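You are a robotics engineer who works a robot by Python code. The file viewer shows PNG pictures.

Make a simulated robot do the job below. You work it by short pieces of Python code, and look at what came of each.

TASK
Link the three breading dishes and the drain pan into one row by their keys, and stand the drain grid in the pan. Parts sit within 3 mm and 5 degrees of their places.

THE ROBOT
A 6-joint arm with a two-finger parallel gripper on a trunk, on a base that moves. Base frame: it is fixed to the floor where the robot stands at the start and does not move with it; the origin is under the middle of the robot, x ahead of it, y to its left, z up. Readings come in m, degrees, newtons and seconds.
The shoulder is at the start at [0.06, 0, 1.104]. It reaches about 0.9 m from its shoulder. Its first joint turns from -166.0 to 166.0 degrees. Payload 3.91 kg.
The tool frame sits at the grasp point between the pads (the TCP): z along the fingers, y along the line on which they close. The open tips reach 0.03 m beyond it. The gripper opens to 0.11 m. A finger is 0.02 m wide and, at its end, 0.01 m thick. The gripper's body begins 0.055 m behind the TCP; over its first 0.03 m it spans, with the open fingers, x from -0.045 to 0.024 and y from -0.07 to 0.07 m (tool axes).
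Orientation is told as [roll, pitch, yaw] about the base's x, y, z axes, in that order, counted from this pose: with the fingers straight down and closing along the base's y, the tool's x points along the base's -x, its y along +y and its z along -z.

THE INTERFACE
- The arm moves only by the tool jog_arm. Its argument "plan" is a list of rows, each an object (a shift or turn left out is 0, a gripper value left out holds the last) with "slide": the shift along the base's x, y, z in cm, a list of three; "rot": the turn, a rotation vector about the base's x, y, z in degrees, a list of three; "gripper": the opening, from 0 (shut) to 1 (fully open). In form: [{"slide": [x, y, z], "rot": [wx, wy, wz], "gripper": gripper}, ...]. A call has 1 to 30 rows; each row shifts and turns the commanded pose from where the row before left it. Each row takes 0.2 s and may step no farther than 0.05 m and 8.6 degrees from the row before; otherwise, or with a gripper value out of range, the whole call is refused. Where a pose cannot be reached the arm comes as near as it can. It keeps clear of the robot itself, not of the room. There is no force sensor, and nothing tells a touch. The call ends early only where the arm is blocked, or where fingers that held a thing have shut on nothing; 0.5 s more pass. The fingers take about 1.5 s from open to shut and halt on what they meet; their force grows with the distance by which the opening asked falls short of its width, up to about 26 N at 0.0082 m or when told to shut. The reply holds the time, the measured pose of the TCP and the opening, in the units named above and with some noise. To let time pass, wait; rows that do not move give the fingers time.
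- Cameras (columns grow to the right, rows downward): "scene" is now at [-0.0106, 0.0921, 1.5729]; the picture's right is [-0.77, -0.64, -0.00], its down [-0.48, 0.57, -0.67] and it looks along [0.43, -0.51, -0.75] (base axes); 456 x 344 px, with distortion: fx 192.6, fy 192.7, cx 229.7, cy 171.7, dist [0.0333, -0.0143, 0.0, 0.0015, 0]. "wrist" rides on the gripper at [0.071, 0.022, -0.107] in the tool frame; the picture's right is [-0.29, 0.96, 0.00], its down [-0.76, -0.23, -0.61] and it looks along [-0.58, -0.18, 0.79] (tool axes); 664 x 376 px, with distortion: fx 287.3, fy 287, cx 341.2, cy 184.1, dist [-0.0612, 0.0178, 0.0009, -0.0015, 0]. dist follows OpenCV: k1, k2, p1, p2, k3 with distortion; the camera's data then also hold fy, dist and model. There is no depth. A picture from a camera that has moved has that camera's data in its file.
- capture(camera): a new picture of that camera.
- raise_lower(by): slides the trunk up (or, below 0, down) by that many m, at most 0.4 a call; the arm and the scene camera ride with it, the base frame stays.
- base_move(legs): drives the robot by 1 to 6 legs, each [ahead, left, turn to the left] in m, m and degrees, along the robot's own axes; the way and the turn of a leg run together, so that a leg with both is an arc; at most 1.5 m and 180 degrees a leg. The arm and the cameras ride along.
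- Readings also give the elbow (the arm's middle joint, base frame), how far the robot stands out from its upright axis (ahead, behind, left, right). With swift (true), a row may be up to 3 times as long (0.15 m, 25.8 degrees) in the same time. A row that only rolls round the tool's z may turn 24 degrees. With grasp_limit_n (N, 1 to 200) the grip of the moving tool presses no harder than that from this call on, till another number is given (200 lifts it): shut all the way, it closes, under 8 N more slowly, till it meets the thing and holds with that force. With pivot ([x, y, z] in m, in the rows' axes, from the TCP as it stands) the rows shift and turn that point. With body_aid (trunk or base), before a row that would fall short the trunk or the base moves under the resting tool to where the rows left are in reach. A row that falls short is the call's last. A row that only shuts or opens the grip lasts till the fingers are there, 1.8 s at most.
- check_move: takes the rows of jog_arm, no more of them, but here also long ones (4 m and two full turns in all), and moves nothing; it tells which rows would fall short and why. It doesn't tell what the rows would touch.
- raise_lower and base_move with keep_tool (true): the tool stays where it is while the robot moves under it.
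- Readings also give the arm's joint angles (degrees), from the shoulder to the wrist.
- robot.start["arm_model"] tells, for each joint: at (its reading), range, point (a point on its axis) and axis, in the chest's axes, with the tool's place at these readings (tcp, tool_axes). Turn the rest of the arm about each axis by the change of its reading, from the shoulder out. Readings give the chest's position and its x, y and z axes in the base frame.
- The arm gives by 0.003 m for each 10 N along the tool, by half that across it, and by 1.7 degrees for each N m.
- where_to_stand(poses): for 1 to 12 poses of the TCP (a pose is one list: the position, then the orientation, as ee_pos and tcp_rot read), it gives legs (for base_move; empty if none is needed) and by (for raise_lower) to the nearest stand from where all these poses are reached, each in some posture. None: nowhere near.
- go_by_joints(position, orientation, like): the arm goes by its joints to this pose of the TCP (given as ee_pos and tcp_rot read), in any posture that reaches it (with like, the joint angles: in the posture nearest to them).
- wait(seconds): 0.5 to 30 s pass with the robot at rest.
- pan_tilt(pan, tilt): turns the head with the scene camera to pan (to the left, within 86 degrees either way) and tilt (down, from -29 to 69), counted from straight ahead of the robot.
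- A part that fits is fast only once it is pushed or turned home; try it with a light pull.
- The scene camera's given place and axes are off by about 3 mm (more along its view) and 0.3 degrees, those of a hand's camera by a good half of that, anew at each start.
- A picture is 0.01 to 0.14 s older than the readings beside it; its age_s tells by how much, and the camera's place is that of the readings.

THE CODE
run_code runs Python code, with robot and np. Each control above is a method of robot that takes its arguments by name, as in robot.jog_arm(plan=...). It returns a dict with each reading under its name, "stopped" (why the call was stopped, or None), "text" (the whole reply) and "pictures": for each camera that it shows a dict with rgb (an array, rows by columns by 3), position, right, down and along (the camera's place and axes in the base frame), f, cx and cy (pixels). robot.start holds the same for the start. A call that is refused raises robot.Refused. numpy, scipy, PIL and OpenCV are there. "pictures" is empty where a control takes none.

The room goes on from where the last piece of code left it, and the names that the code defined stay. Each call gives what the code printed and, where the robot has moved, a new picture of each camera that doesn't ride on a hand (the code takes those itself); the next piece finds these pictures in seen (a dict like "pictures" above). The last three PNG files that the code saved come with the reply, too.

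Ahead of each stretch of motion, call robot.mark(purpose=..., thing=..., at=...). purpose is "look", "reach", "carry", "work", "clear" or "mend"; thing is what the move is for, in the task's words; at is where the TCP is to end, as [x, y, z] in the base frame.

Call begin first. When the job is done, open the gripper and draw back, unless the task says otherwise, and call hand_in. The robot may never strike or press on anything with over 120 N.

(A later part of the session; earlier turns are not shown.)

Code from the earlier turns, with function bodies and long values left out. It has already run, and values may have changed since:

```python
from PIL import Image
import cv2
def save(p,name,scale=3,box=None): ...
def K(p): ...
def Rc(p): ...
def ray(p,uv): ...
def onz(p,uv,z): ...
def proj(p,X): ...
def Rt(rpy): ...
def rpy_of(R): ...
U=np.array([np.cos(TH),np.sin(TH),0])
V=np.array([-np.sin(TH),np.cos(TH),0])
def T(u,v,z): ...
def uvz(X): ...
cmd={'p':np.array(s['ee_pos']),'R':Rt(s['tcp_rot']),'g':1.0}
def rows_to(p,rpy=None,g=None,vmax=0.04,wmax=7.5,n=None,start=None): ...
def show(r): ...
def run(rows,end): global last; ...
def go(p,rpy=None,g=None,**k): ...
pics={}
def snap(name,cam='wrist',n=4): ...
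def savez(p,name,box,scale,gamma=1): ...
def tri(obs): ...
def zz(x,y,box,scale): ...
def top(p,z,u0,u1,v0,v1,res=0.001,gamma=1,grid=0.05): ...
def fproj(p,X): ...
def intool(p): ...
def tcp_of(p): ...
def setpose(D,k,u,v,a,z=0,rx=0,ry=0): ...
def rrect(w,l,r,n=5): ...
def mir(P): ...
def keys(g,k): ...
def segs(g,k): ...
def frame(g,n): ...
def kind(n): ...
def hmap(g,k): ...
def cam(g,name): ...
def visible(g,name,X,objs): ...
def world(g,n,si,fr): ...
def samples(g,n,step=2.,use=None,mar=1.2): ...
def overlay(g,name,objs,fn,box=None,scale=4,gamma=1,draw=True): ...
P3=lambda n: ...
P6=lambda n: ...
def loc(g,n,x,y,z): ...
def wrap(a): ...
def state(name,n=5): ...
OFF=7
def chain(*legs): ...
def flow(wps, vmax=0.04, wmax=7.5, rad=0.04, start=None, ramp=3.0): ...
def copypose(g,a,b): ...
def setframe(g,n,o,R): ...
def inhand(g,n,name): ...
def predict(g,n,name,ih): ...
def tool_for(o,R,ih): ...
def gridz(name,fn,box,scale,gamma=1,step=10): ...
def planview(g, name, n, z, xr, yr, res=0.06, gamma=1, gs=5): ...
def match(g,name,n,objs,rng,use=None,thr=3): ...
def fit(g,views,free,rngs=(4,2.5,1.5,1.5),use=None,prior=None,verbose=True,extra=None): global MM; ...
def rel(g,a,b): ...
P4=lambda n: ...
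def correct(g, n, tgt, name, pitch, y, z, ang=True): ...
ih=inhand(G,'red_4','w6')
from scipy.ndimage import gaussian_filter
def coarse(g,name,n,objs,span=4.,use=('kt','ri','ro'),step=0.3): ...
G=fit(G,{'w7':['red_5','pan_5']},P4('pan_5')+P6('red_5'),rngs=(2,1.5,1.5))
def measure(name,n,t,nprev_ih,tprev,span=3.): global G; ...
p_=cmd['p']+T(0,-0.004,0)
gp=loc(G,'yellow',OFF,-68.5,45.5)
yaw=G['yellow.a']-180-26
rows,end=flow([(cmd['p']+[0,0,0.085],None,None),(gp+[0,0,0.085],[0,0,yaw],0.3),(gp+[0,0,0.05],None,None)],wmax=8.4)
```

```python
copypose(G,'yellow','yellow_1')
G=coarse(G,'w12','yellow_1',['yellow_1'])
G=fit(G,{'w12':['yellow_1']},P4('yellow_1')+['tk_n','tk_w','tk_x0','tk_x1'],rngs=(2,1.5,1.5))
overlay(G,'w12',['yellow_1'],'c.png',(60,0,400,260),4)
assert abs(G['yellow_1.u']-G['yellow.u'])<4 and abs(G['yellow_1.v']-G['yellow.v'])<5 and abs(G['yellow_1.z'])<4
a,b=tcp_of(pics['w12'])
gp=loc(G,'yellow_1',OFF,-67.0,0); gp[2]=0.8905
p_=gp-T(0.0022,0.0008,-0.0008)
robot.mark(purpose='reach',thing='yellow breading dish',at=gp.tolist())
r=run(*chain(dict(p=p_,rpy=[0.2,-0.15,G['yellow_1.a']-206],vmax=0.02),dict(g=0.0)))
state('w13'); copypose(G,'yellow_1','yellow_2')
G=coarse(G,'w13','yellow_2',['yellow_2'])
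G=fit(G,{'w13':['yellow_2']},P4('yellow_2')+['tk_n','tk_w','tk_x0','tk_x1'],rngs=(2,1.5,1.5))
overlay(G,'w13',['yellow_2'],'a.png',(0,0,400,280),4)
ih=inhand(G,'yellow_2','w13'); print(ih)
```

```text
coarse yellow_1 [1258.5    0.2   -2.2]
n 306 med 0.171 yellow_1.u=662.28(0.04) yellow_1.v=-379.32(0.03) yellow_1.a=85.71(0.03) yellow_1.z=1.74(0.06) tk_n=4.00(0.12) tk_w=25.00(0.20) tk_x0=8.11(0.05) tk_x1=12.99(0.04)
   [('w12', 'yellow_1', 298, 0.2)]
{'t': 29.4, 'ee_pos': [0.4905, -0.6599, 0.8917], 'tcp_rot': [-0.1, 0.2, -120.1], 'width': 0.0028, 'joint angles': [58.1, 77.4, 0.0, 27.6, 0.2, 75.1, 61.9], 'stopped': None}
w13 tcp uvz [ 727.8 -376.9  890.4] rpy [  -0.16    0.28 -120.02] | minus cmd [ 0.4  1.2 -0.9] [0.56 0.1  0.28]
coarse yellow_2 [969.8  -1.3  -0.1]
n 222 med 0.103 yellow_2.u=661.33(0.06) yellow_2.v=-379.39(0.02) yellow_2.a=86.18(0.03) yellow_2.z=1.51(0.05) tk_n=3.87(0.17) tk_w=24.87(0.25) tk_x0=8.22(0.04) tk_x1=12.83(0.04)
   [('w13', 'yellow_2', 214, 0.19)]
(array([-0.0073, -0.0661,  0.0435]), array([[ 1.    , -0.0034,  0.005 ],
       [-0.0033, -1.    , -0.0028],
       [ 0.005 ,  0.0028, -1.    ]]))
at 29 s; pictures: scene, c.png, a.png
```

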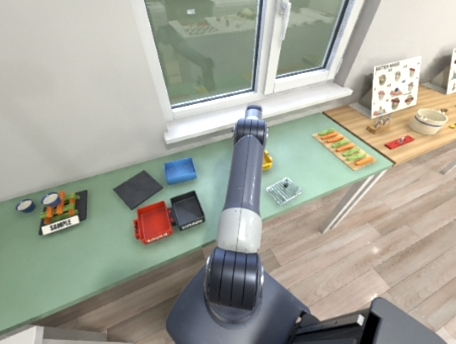

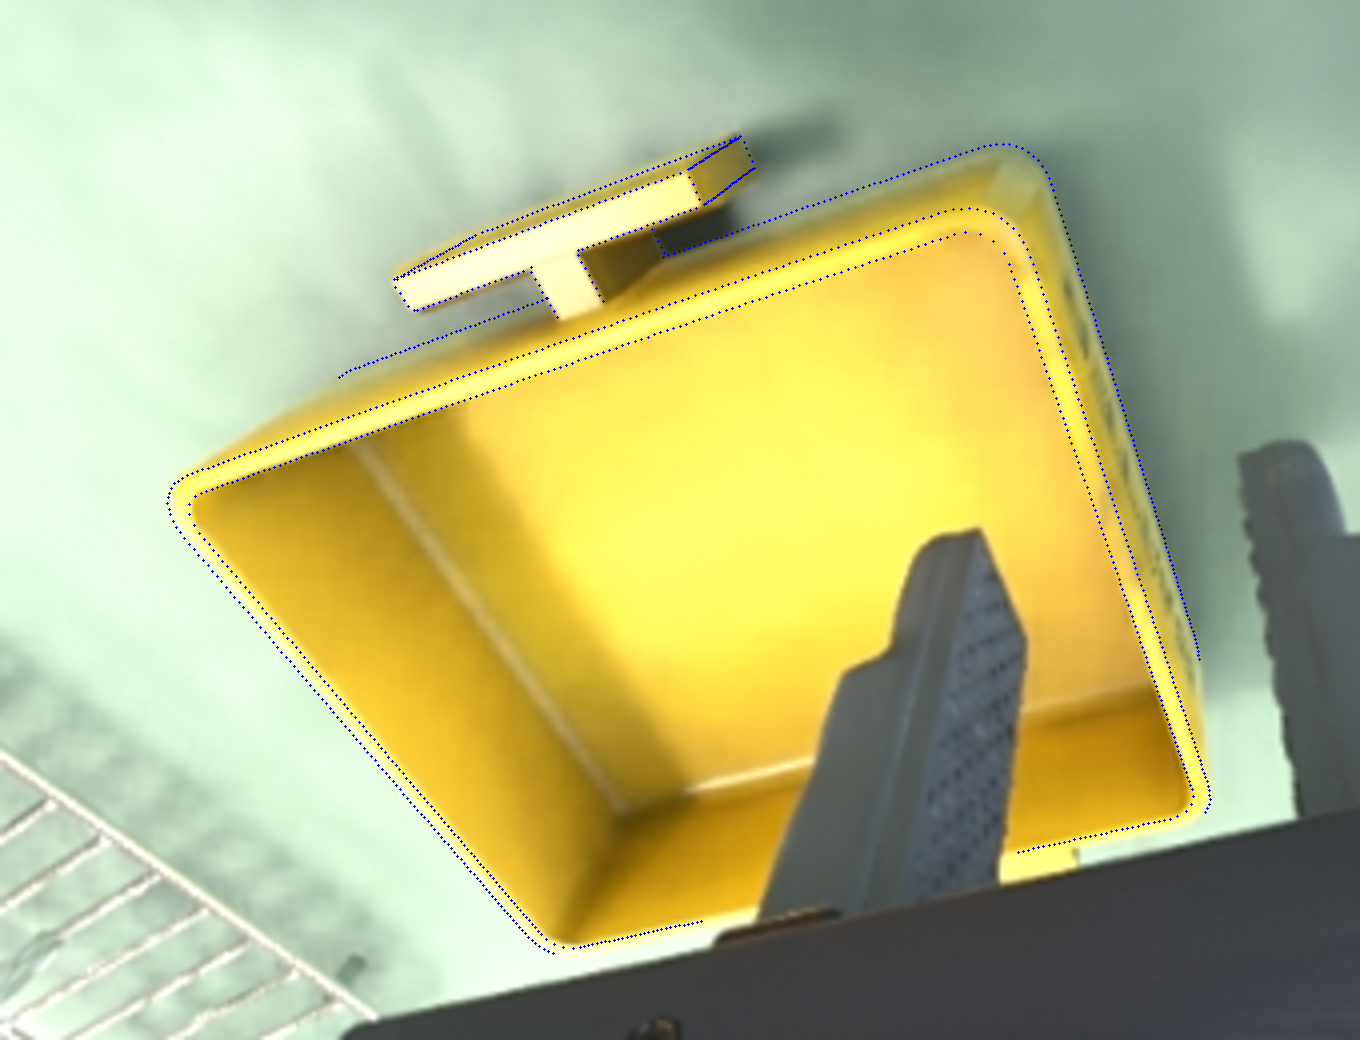

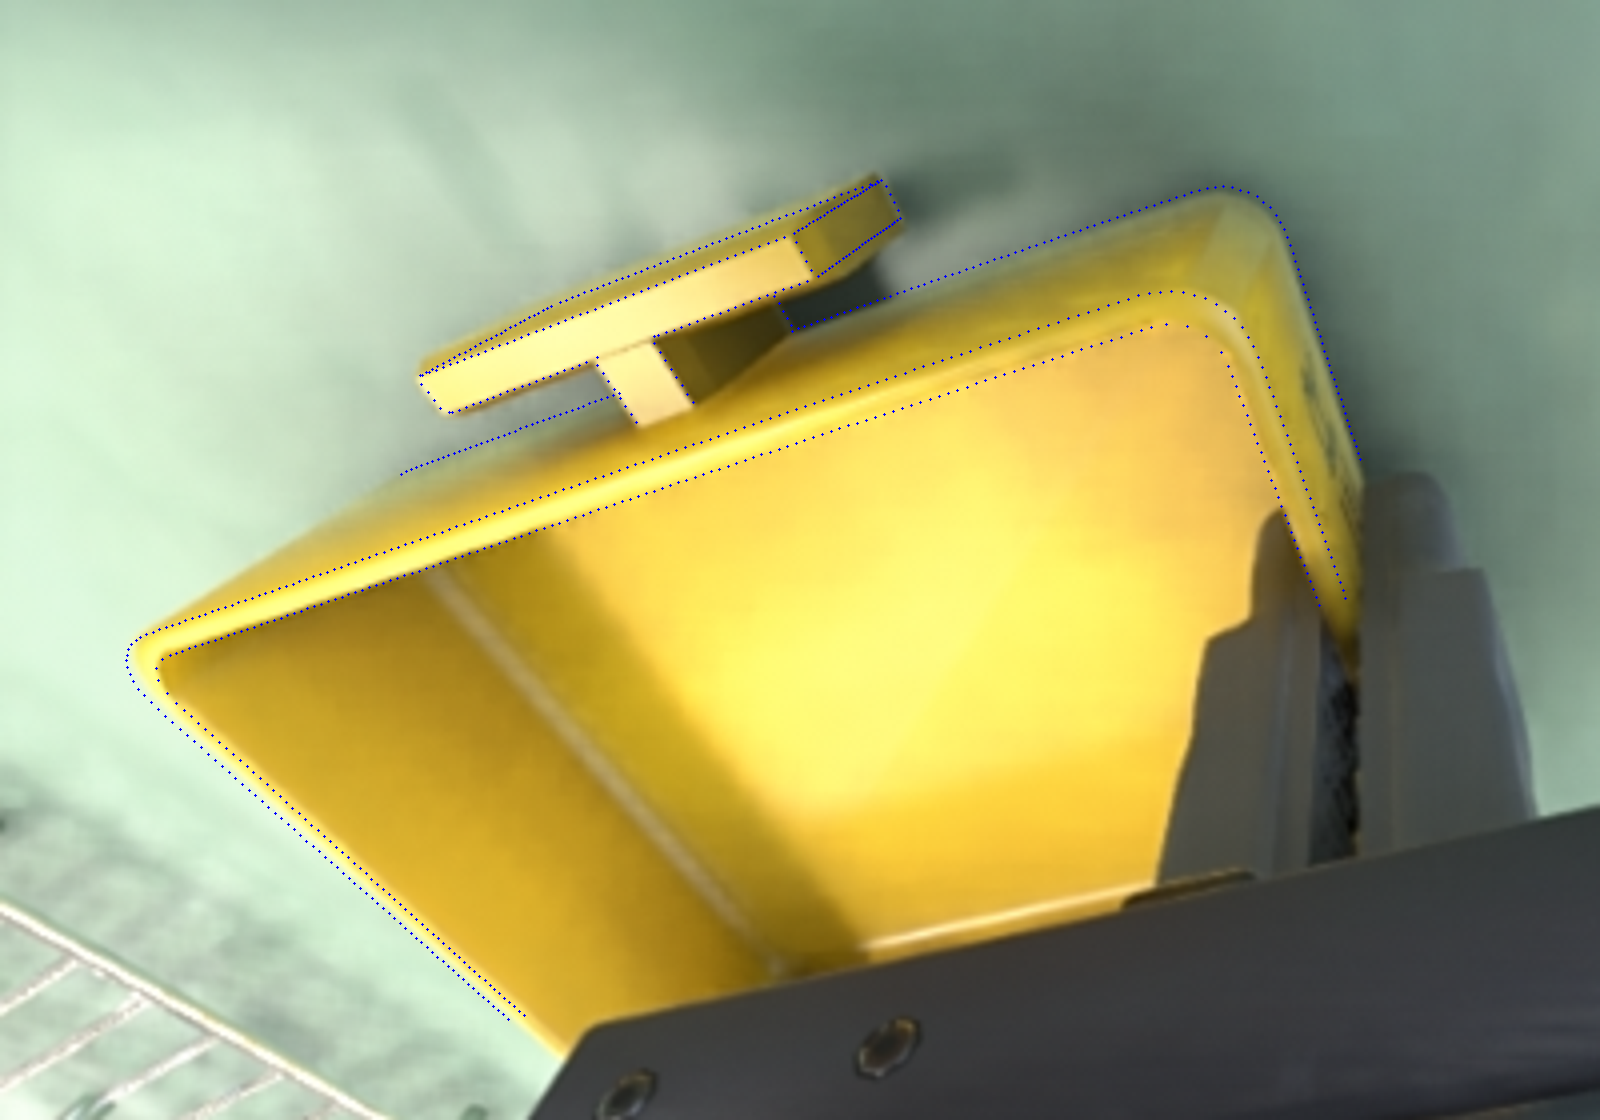

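```python
setpose(G,'red_f',511.3,155.9,-90.3,0.8)
BIAS=T(0.0022,0.0015,-0.0015)
o,R=frame(G,'red_f'); tp,trpy=tool_for(loc(G,'red_f',-131,0,42),R,ih); print(uvz(tp),trpy)
tp=tp-BIAS; trpy=trpy+[-0.3,0,0]
mid=tp.copy(); mid[2]=0.976
rows,end=flow([(cmd['p']+[0,0,0.085],None,None),(mid,trpy,None),(tp,None,None)],wmax=8.2)
print(len(rows),robot.check_move(plan=rows)['text'])
robot.mark(purpose='carry',thing='yellow breading dish',at=(tp-[0,0,0.042]).tolist())
r=run(rows,end)
G.update(ts_x0=6,ts_a=26.6,ts_n=5.6)
measure('w14','yellow_3','red_10',ih,'red_f')
```

```text
[0.4457 0.2804 0.9317] [-0.1623  0.2845 63.5078]
27 every row is in reach
{'t': 35.8, 'ee_pos': [0.5251, 0.0579, 0.9322], 'tcp_rot': [-0.2, 0.3, 63.5], 'width': 0.0028, 'joint angles': [-21.3, 39.3, 0.0, 97.7, -0.5, 43.1, -41.8], 'stopped': None}
w14 tcp uvz [446.7 281.6 932.8] rpy [-0.26  0.34 63.56] | minus cmd [ 3.2  2.8 -0.4] [0.04 0.21 0.05]
coarse yellow_3 [758.   -0.2   0.1]
coarse red_10 [689.6  -0.3   3. ]
n 252 med 0.104 red_10.u=511.94(0.62) red_10.v=160.07(0.22) red_10.a=-89.76(0.42) red_10.z=0.61(0.39) yellow_3.u=512.94(0.07) yellow_3.v=287.88(0.04) yellow_3.a=-90.28(0.03) yellow_3.z=43.80(0.09) yellow_3.rx=-0.11(0.05) yellow_3.ry=-0.42(0.05)
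   [('w14', 'yellow_3', 198, 0.1), ('w14', 'red_10', 44, 0.24)]
yellow_3 in red_10 : at key pitch 127.81 y 0.99 z 43.65 angles [-0.11 -0.42 -0.52]
in hand [ -7.04 -65.97  43.74] [-0.37 -0.08  0.17]
at 36 s; pictures: scene, a.png, b.png
```

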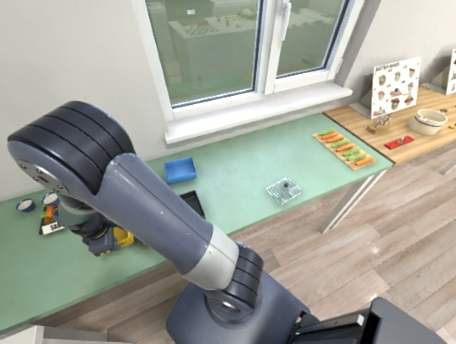

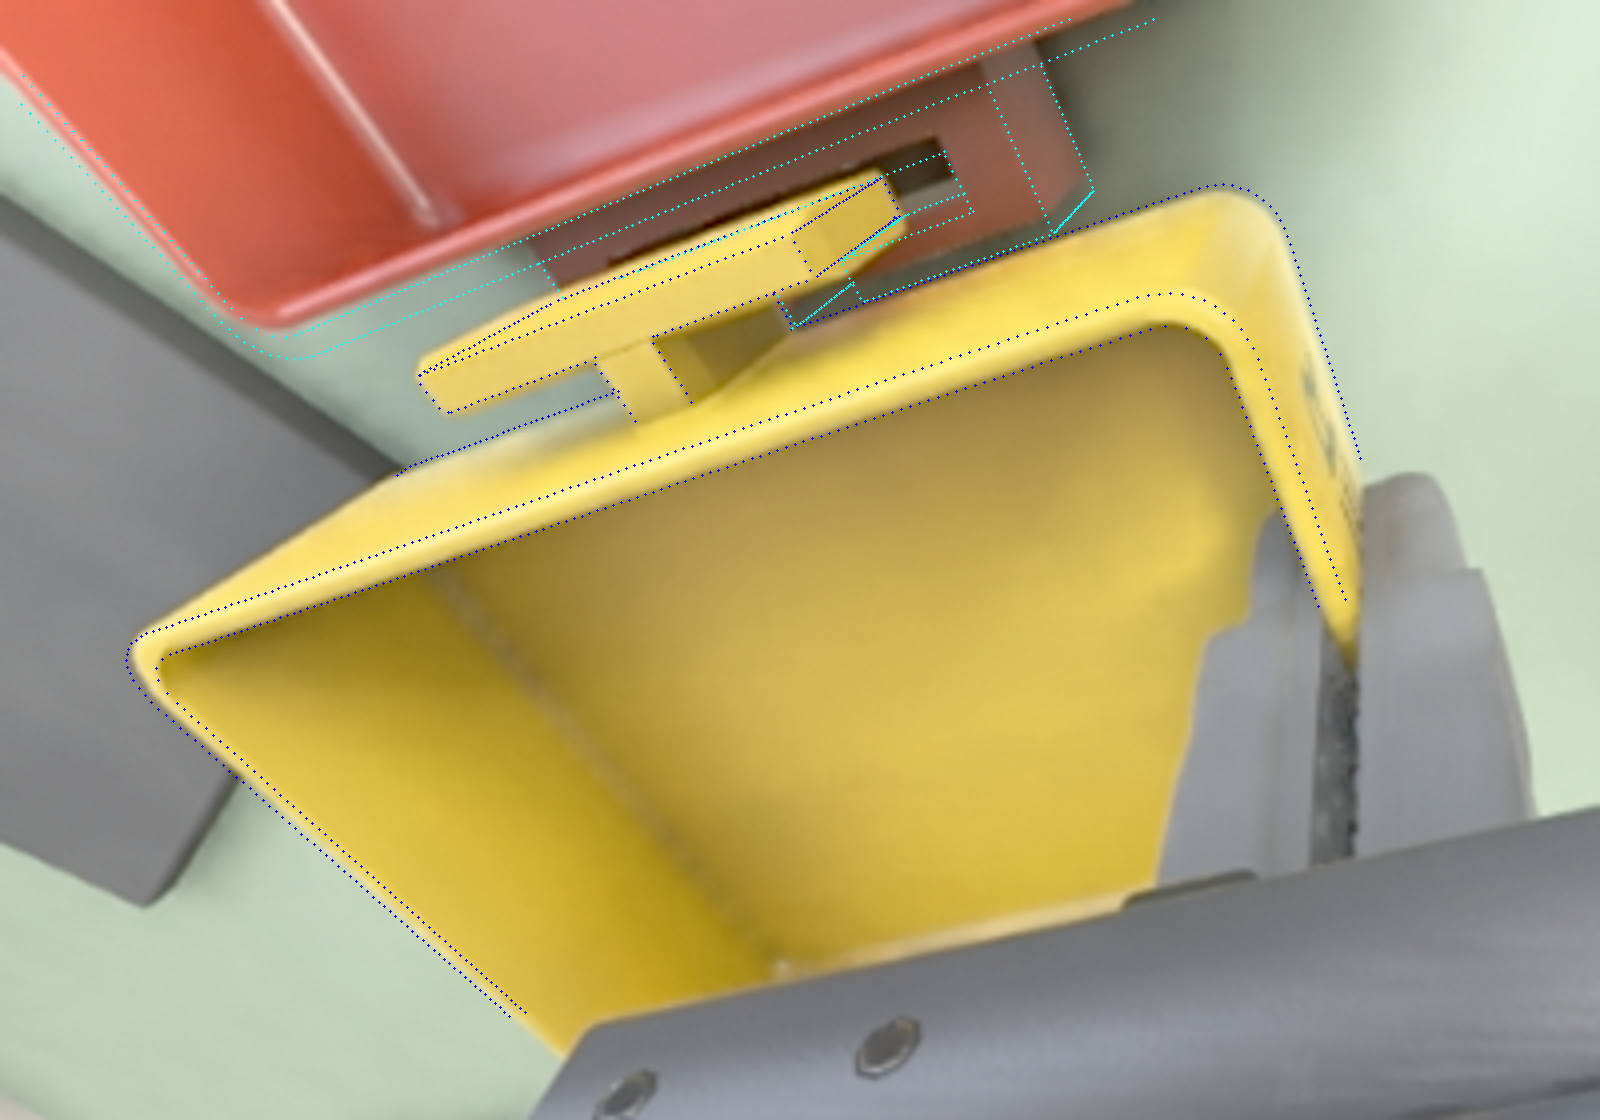

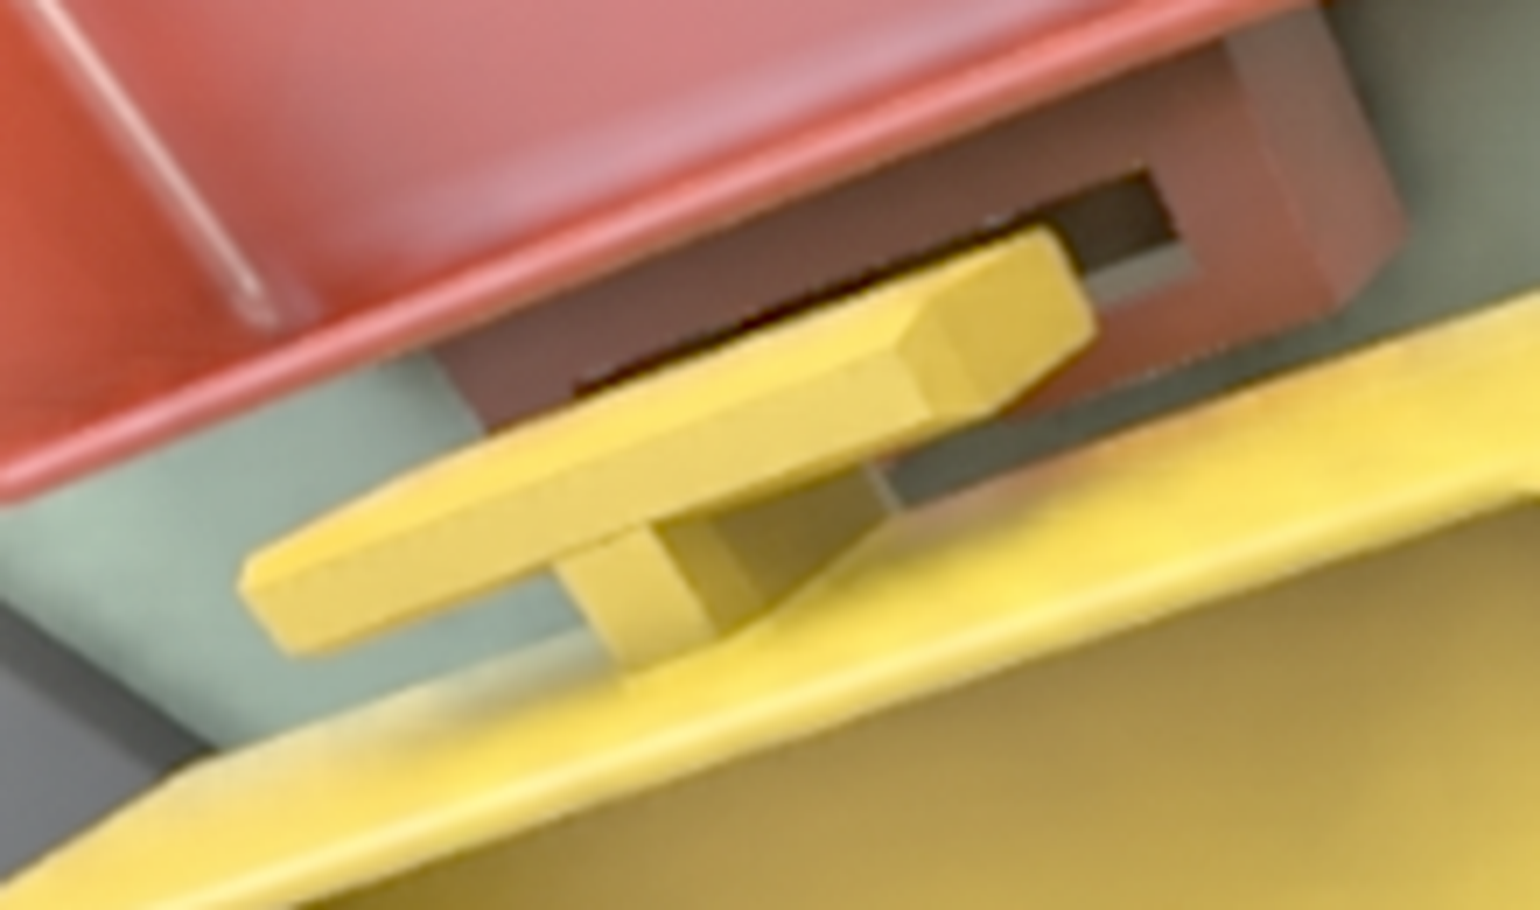

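```python
copypose(G,'red_f','red_10'); G['red_10.v']+=0.6
G=fit(G,{'w14':['yellow_3','red_10']},P3('red_10'),rngs=(2,1.5),verbose=False)
G=fit(G,{'w14':['yellow_3','red_10']},P4('red_10')+['ts_a','ts_x0','ts_x1'],rngs=(1.5,1.5))
rel(G,'yellow_3','red_10')
overlay(G,'w14',['yellow_3','red_10'],'a.png',(0,0,320,150),5,0.6)
Image.fromarray(planview(G,'w14','red_10',G['hs'],(-85,-45),(-45,45),gamma=.6)).save('b.png')
```

```text
n 395 med 0.107 red_10.u=510.91(0.18) red_10.v=156.96(0.02) red_10.a=-90.35(0.03) red_10.z=1.27(0.18) ts_a=26.38(0.26) ts_x0=6.51(0.06) ts_x1=14.53(0.19)
   [('w14', 'yellow_3', 204, 0.1), ('w14', 'red_10', 184, 0.18)]
yellow_3 in red_10 : at key pitch 130.93 y 1.32 z 42.99 angles [-0.11 -0.42  0.07]
at 36 s; pictures: a.png, b.png
```

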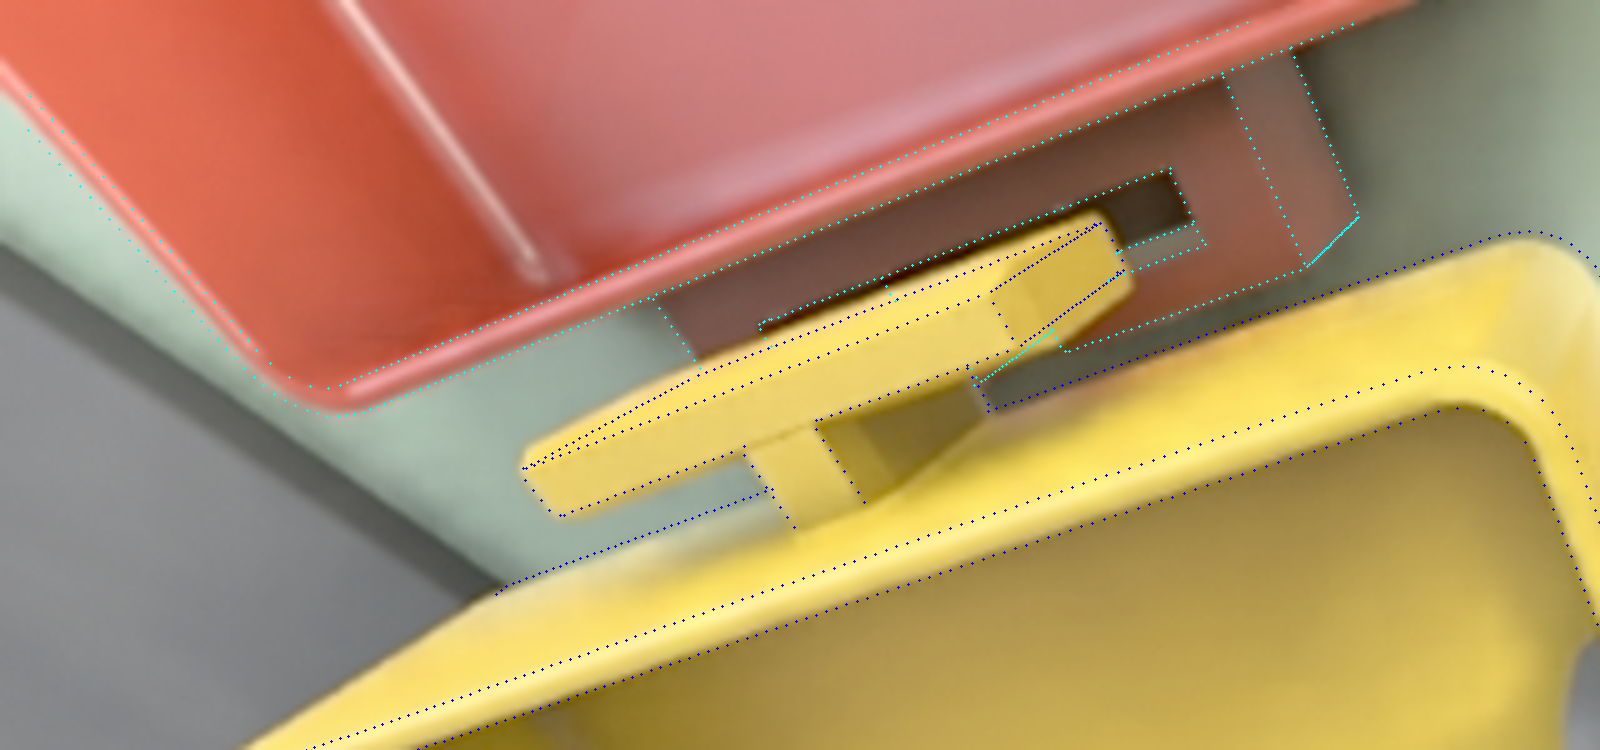

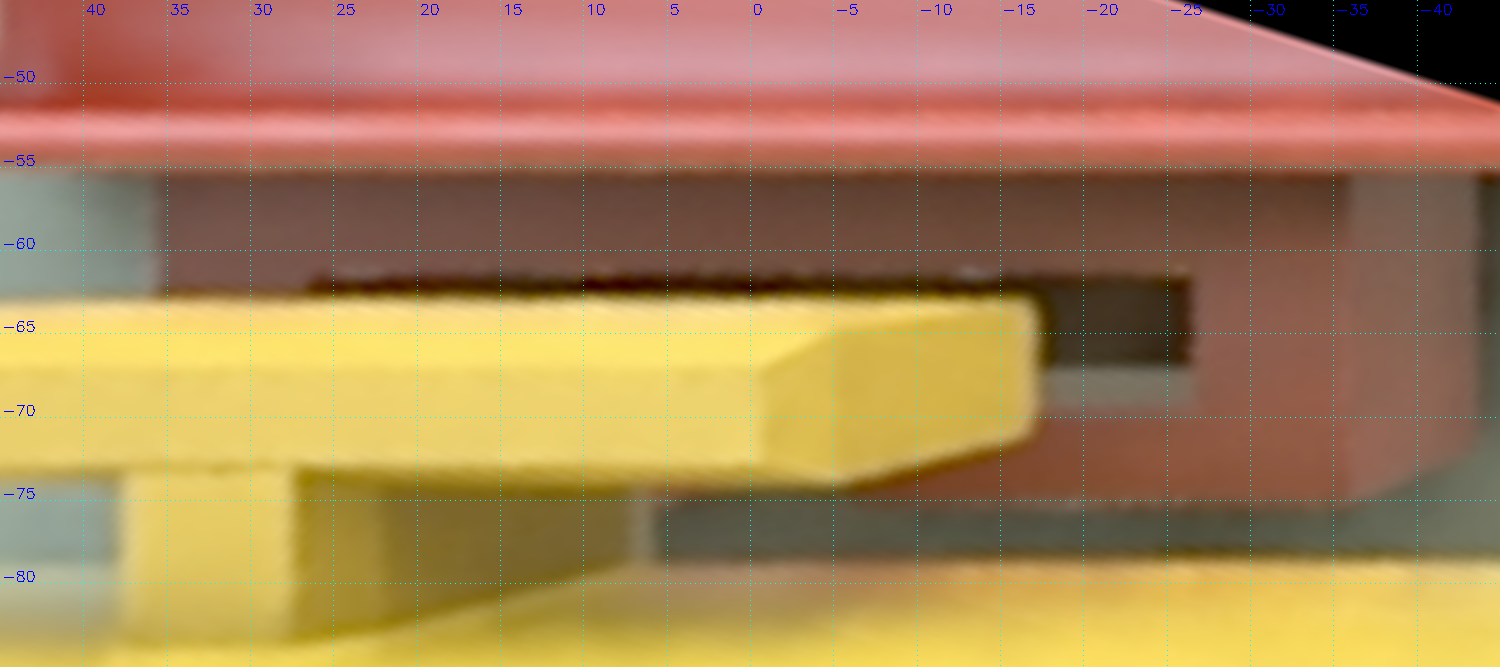

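```python
def coarse(g,name,n,objs,span=4.,use=('kt','ri','ro'),step=0.3):
    g=dict(g); p=cam(g,name); si,fr,tg=samples(g,n,step=1.0,use=use); X=world(g,n,si,fr); ok,uv=visible(g,name,X,objs)
    oth=[o for o in objs if o!=n]
    if oth and objs[0]!=n:
        for d_ in (U,-U,V,-V): ok&=visible(g,name,X+d_*(span+1)/1000,oth)[0]
    si,fr,X,uv,tg=si[ok],fr[ok],X[ok],uv[ok],tg[ok]; wt=np.where(tg=='kt',1,0.1)
    tn=fproj(p,world(g,n,si,fr+0.01))-uv; tn/=np.linalg.norm(tn,axis=1,keepdims=True); nr=np.c_[-tn[:,1],tn[:,0]]
    im=p['rgb'].astype(np.float32); gx=gaussian_filter(im,(1,1,0),order=(0,1,0)); gy=gaussian_filter(im,(1,1,0),order=(1,0,0))
    best=(-1,0,0)
    for du in np.arange(-span,span+.01,step):
        for dv in np.arange(-span,span+.01,step):
            q=fproj(p,X+T(du,dv,0)/1000).astype(np.float32)
            a=cv2.remap(gx,q[None,:,0],q[None,:,1],cv2.INTER_LINEAR)[0]*nr[:,:1]+cv2.remap(gy,q[None,:,0],q[None,:,1],cv2.INTER_LINEAR)[0]*nr[:,1:]
            sc_=(np.sqrt(np.linalg.norm(a,axis=1))*wt).sum()
            if sc_>best[0]: best=(sc_,du,dv)
    g[n+'.u']+=best[1]; g[n+'.v']+=best[2]; print('coarse',n,np.round(best,1)); return g
p_,r_=correct(G,'yellow_3','red_10','w14',131.1,0.0,32)
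r=go(p_,r_,vmax=0.008)
measure('w15','yellow_4','red_11',ih,'red_10',span=2.1)
Image.fromarray(planview(G,'w15','red_11',G['hs'],(-85,-45),(-45,45),gamma=.6)).save('b.png')
```

```text
shift uvz [ -1.33  -0.06 -10.71] turn [ 0.42 -0.11 -0.07]
{'t': 36.7, 'ee_pos': [0.5222, 0.0562, 0.9219], 'tcp_rot': [-0.6, 0.2, 63.4], 'width': 0.0028, 'joint angles': [-21.4, 40.4, 0.0, 98.4, -0.8, 40.9, -41.3], 'stopped': None}
w15 tcp uvz [445.9 279.  922.7] rpy [-0.55  0.1  63.47] | minus cmd [3.7 0.2 0.2] [-0.21  0.13  0.04]
coarse yellow_4 [662.6   0.1   0.1]
coarse red_11 [224.1   0.3  -1.8]
n 354 med 0.196 red_11.u=511.43(0.19) red_11.v=155.24(0.02) red_11.a=-90.38(0.03) red_11.z=1.29(0.18) yellow_4.u=512.33(0.07) yellow_4.v=285.38(0.04) yellow_4.a=-90.33(0.02) yellow_4.z=34.16(0.09) yellow_4.rx=0.14(0.05) yellow_4.ry=-0.14(0.05)
   [('w15', 'yellow_4', 198, 0.1), ('w15', 'red_11', 146, 0.3)]
yellow_4 in red_11 : at key pitch 130.14 y 0.09 z 33.03 angles [ 0.14 -0.14  0.05]
in hand [ -7.06 -65.91  43.65] [-0.41 -0.04  0.2 ]
at 37 s; pictures: scene, a.png, b.png
```

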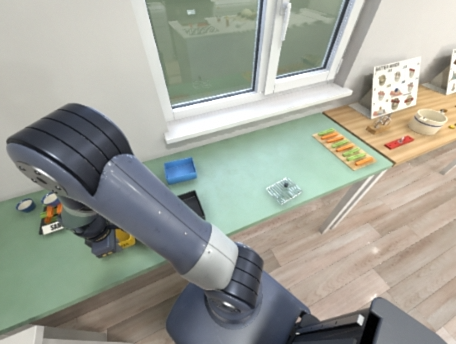

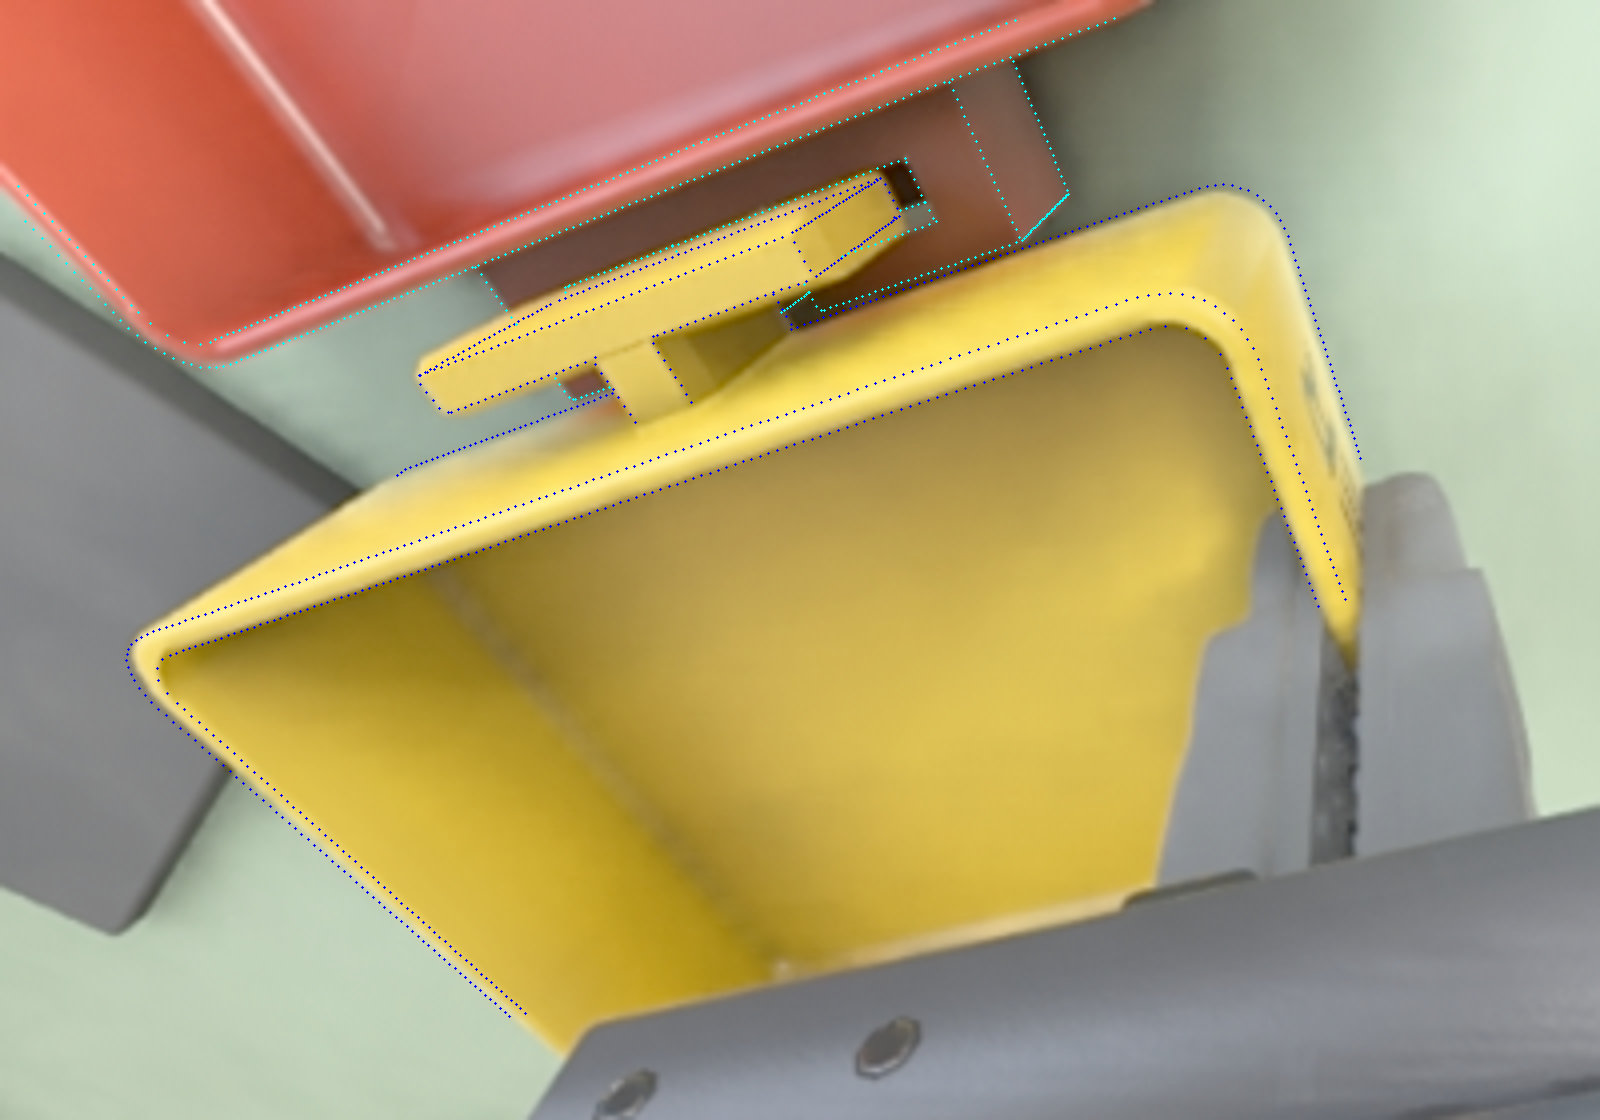

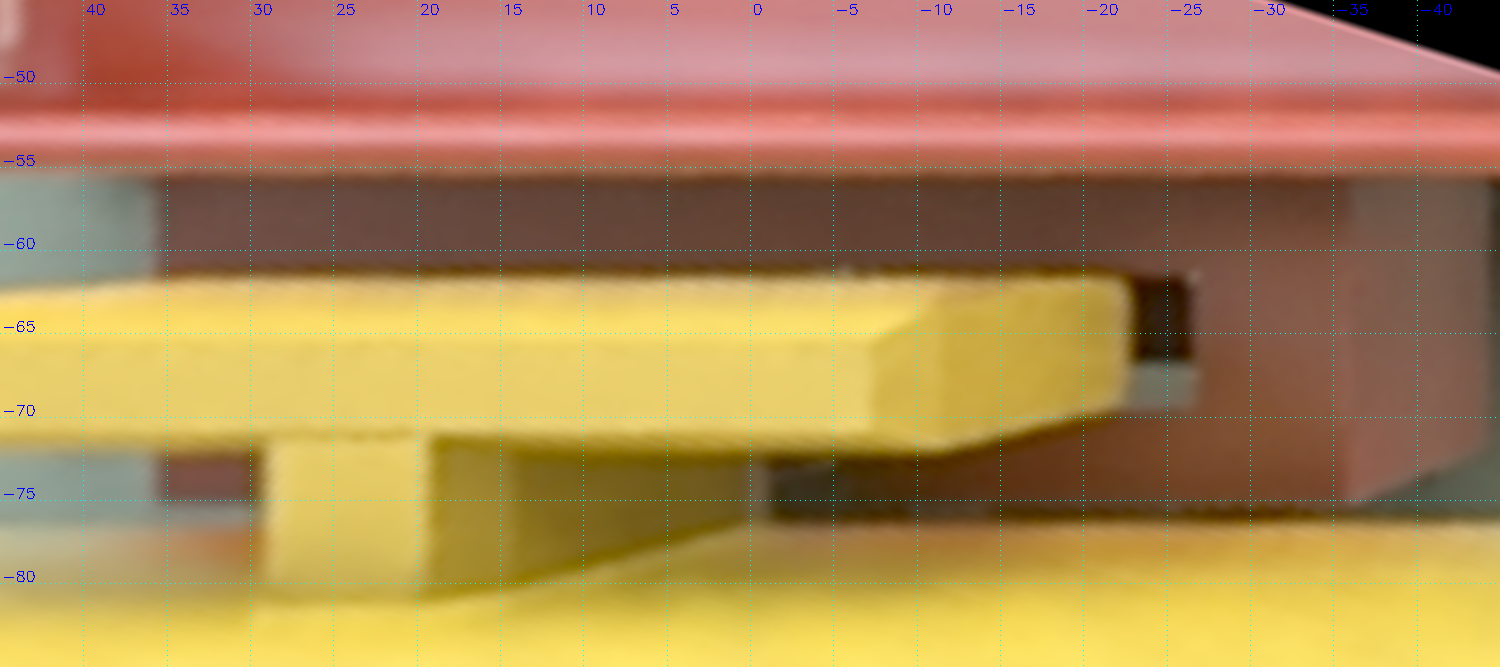

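```python
p_,r_=correct(G,'yellow_4','red_11','w15',131.2,0.3,18,ang=False)
dp=(p_-cmd['p'])*100
rows=[{'slide':[dp[0],dp[1],-0.15]}]+[{'slide':[0,0,(dp[2]+0.15)*a]} for a in (0.25,0.3,0.3,0.15)]
r=run(rows,dict(cmd,p=p_))
measure('w16','yellow_5','red_12',ih,'red_11',span=2.1)
```

```text
shift uvz [  0.22   1.06 -15.03] turn [-0.  0.  0.]
{'t': 38.0, 'ee_pos': [0.5249, 0.057, 0.9074], 'tcp_rot': [-0.6, 0.2, 63.4], 'width': 0.0028, 'joint angles': [-21.5, 42.5, 0.0, 98.4, -0.9, 38.8, -41.2], 'stopped': None}
w16 tcp uvz [445.7 280.  907.5] rpy [-0.63  0.26 63.56] | minus cmd [3.2 0.2 0.1] [-0.38  0.12  0.13]
coarse yellow_5 [774.9   0.1   0.1]
coarse red_12 [202.8  -0.3   0.3]
n 343 med 0.102 red_12.u=511.43(0.15) red_12.v=155.55(0.01) red_12.a=-90.29(0.03) red_12.z=1.23(0.24) yellow_5.u=512.02(0.07) yellow_5.v=286.53(0.04) yellow_5.a=-90.22(0.03) yellow_5.z=19.27(0.09) yellow_5.rx=0.14(0.06) yellow_5.ry=-0.13(0.06)
   [('w16', 'yellow_5', 191, 0.1), ('w16', 'red_12', 142, 0.2)]
yellow_5 in red_12 : at key pitch 130.98 y 0.01 z 18.17 angles [ 0.14 -0.13  0.07]
in hand [ -7.18 -65.81  43.46] [-0.48  0.13  0.22]
at 38 s; pictures: scene, a.png, b.png
```

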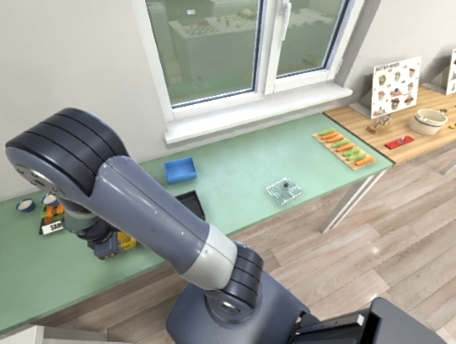

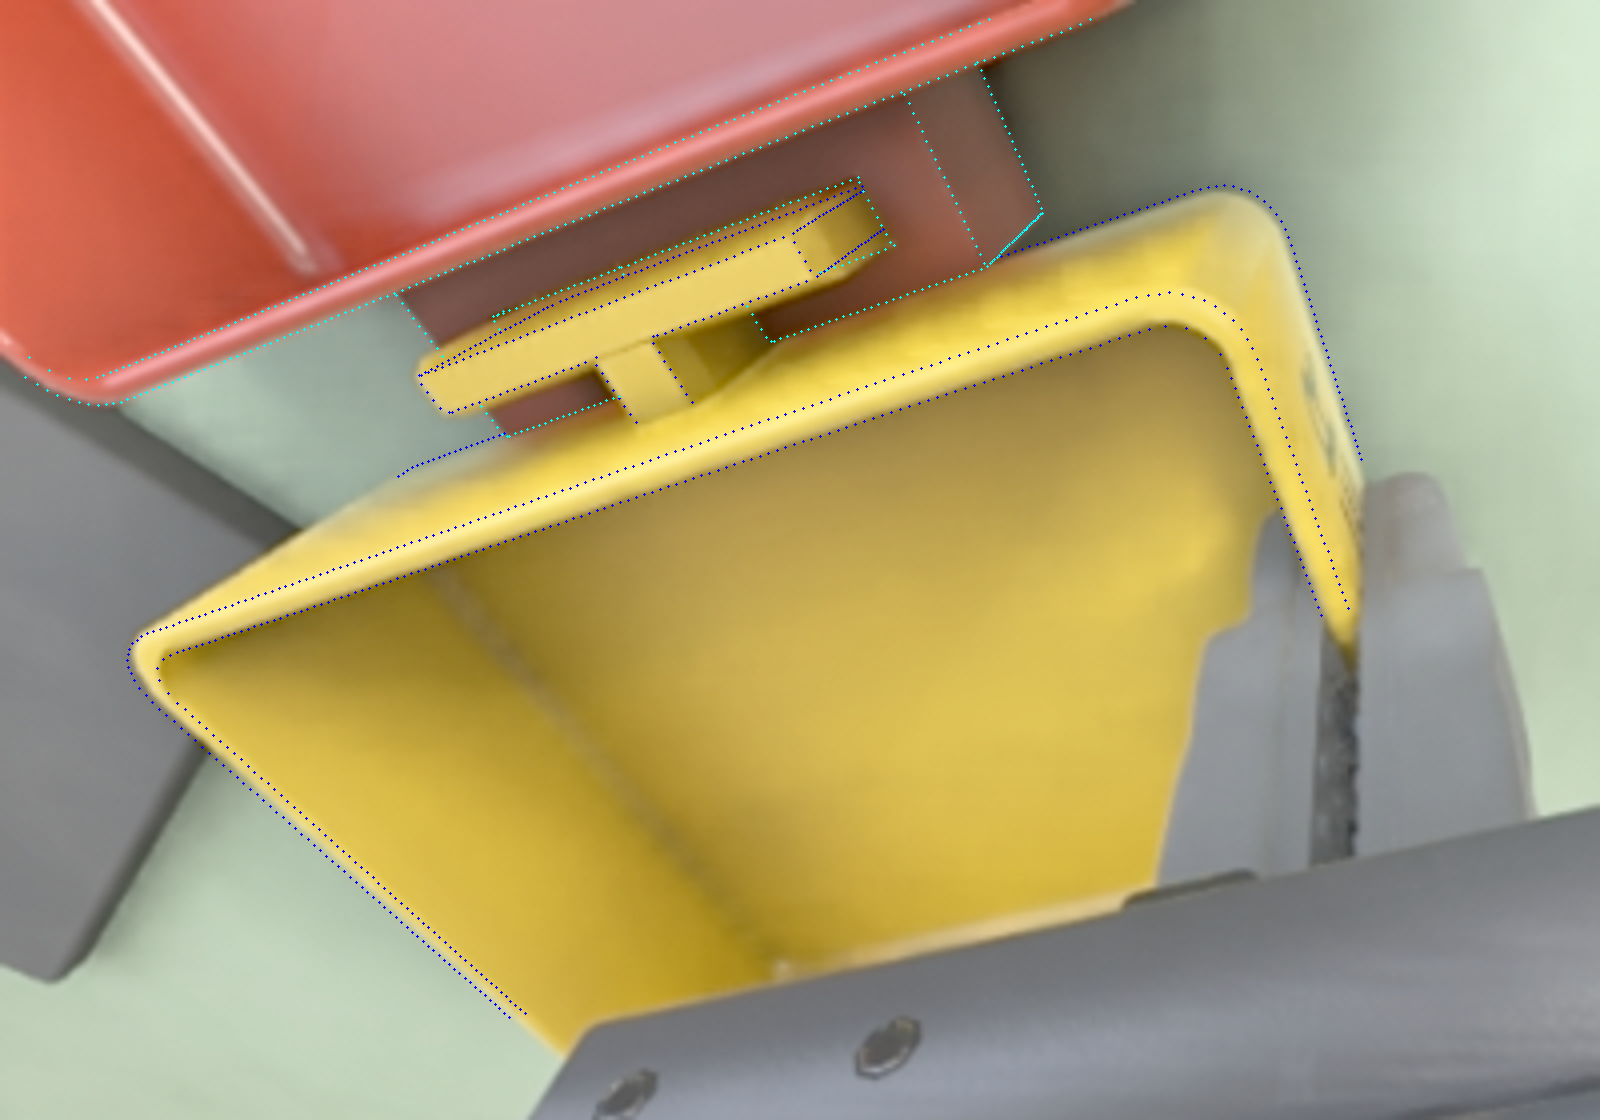

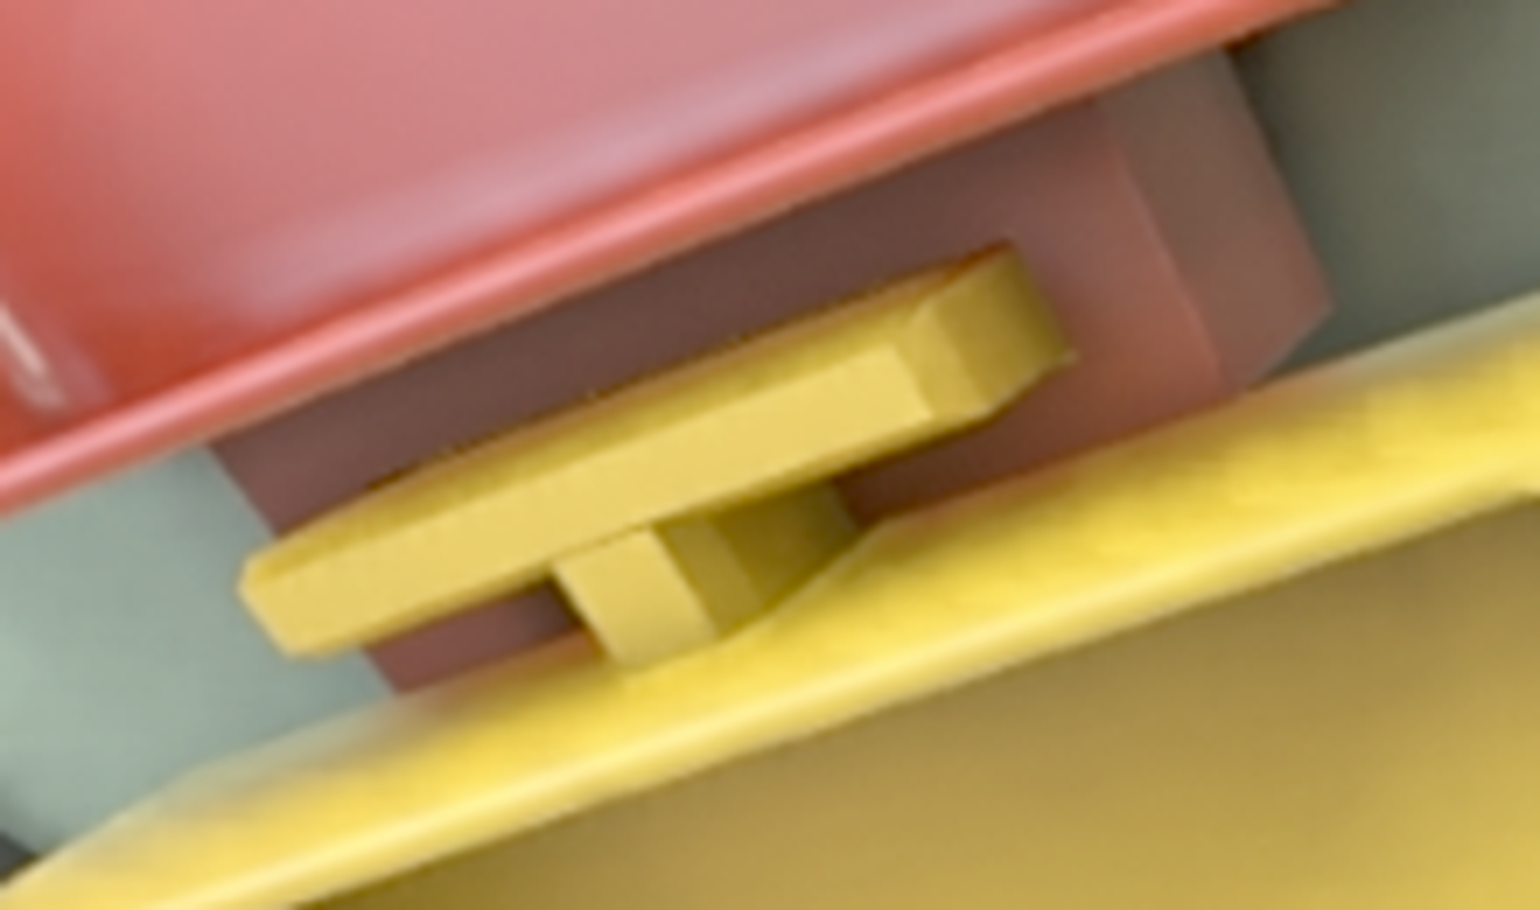

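```python
p_=cmd['p']+T(0,0,-0.0187)
robot.mark(purpose='work',thing='yellow breading dish',at=p_.tolist())
rows,end=rows_to(p_,vmax=0.007)
rows+=[{'slide':T(0,0.15,0.07).tolist()},{'slide':T(0,0.15,0).tolist()}]; end['p']=p_+T(0,0.003,0.0007)
r=run(rows,end)
measure('w17','yellow_6','red_13',ih,'red_12',span=2.1)
```

```text
{'t': 39.7, 'ee_pos': [0.5237, 0.0586, 0.8892], 'tcp_rot': [-0.5, 0.2, 63.2], 'width': 0.0028, 'joint angles': [-21.6, 45.0, 0.0, 98.1, -0.9, 36.7, -40.9], 'stopped': None}
w17 tcp uvz [447.1 282.2 890.9] rpy [-0.62  0.26 63.31] | minus cmd [ 4.6 -0.6  1.5] [-0.38  0.14 -0.13]
coarse yellow_6 [828.2   0.1  -0.2]
coarse red_13 [741.    1.5   1.5]
n 369 med 0.103 red_13.u=512.78(0.11) red_13.v=156.90(0.01) red_13.a=-90.55(0.02) red_13.z=0.79(0.17) yellow_6.u=513.44(0.09) yellow_6.v=288.46(0.04) yellow_6.a=-90.52(0.03) yellow_6.z=2.68(0.11) yellow_6.rx=0.13(0.06) yellow_6.ry=-0.02(0.06)
   [('w17', 'yellow_6', 182, 0.1), ('w17', 'red_13', 177, 0.2)]
yellow_6 in red_13 : at key pitch 131.56 y -0.57 z 1.91 angles [ 0.13 -0.02  0.03]
in hand [ -7.2  -65.83  43.41] [-0.49  0.25  0.17]
at 40 s; pictures: scene, a.png, b.png
```

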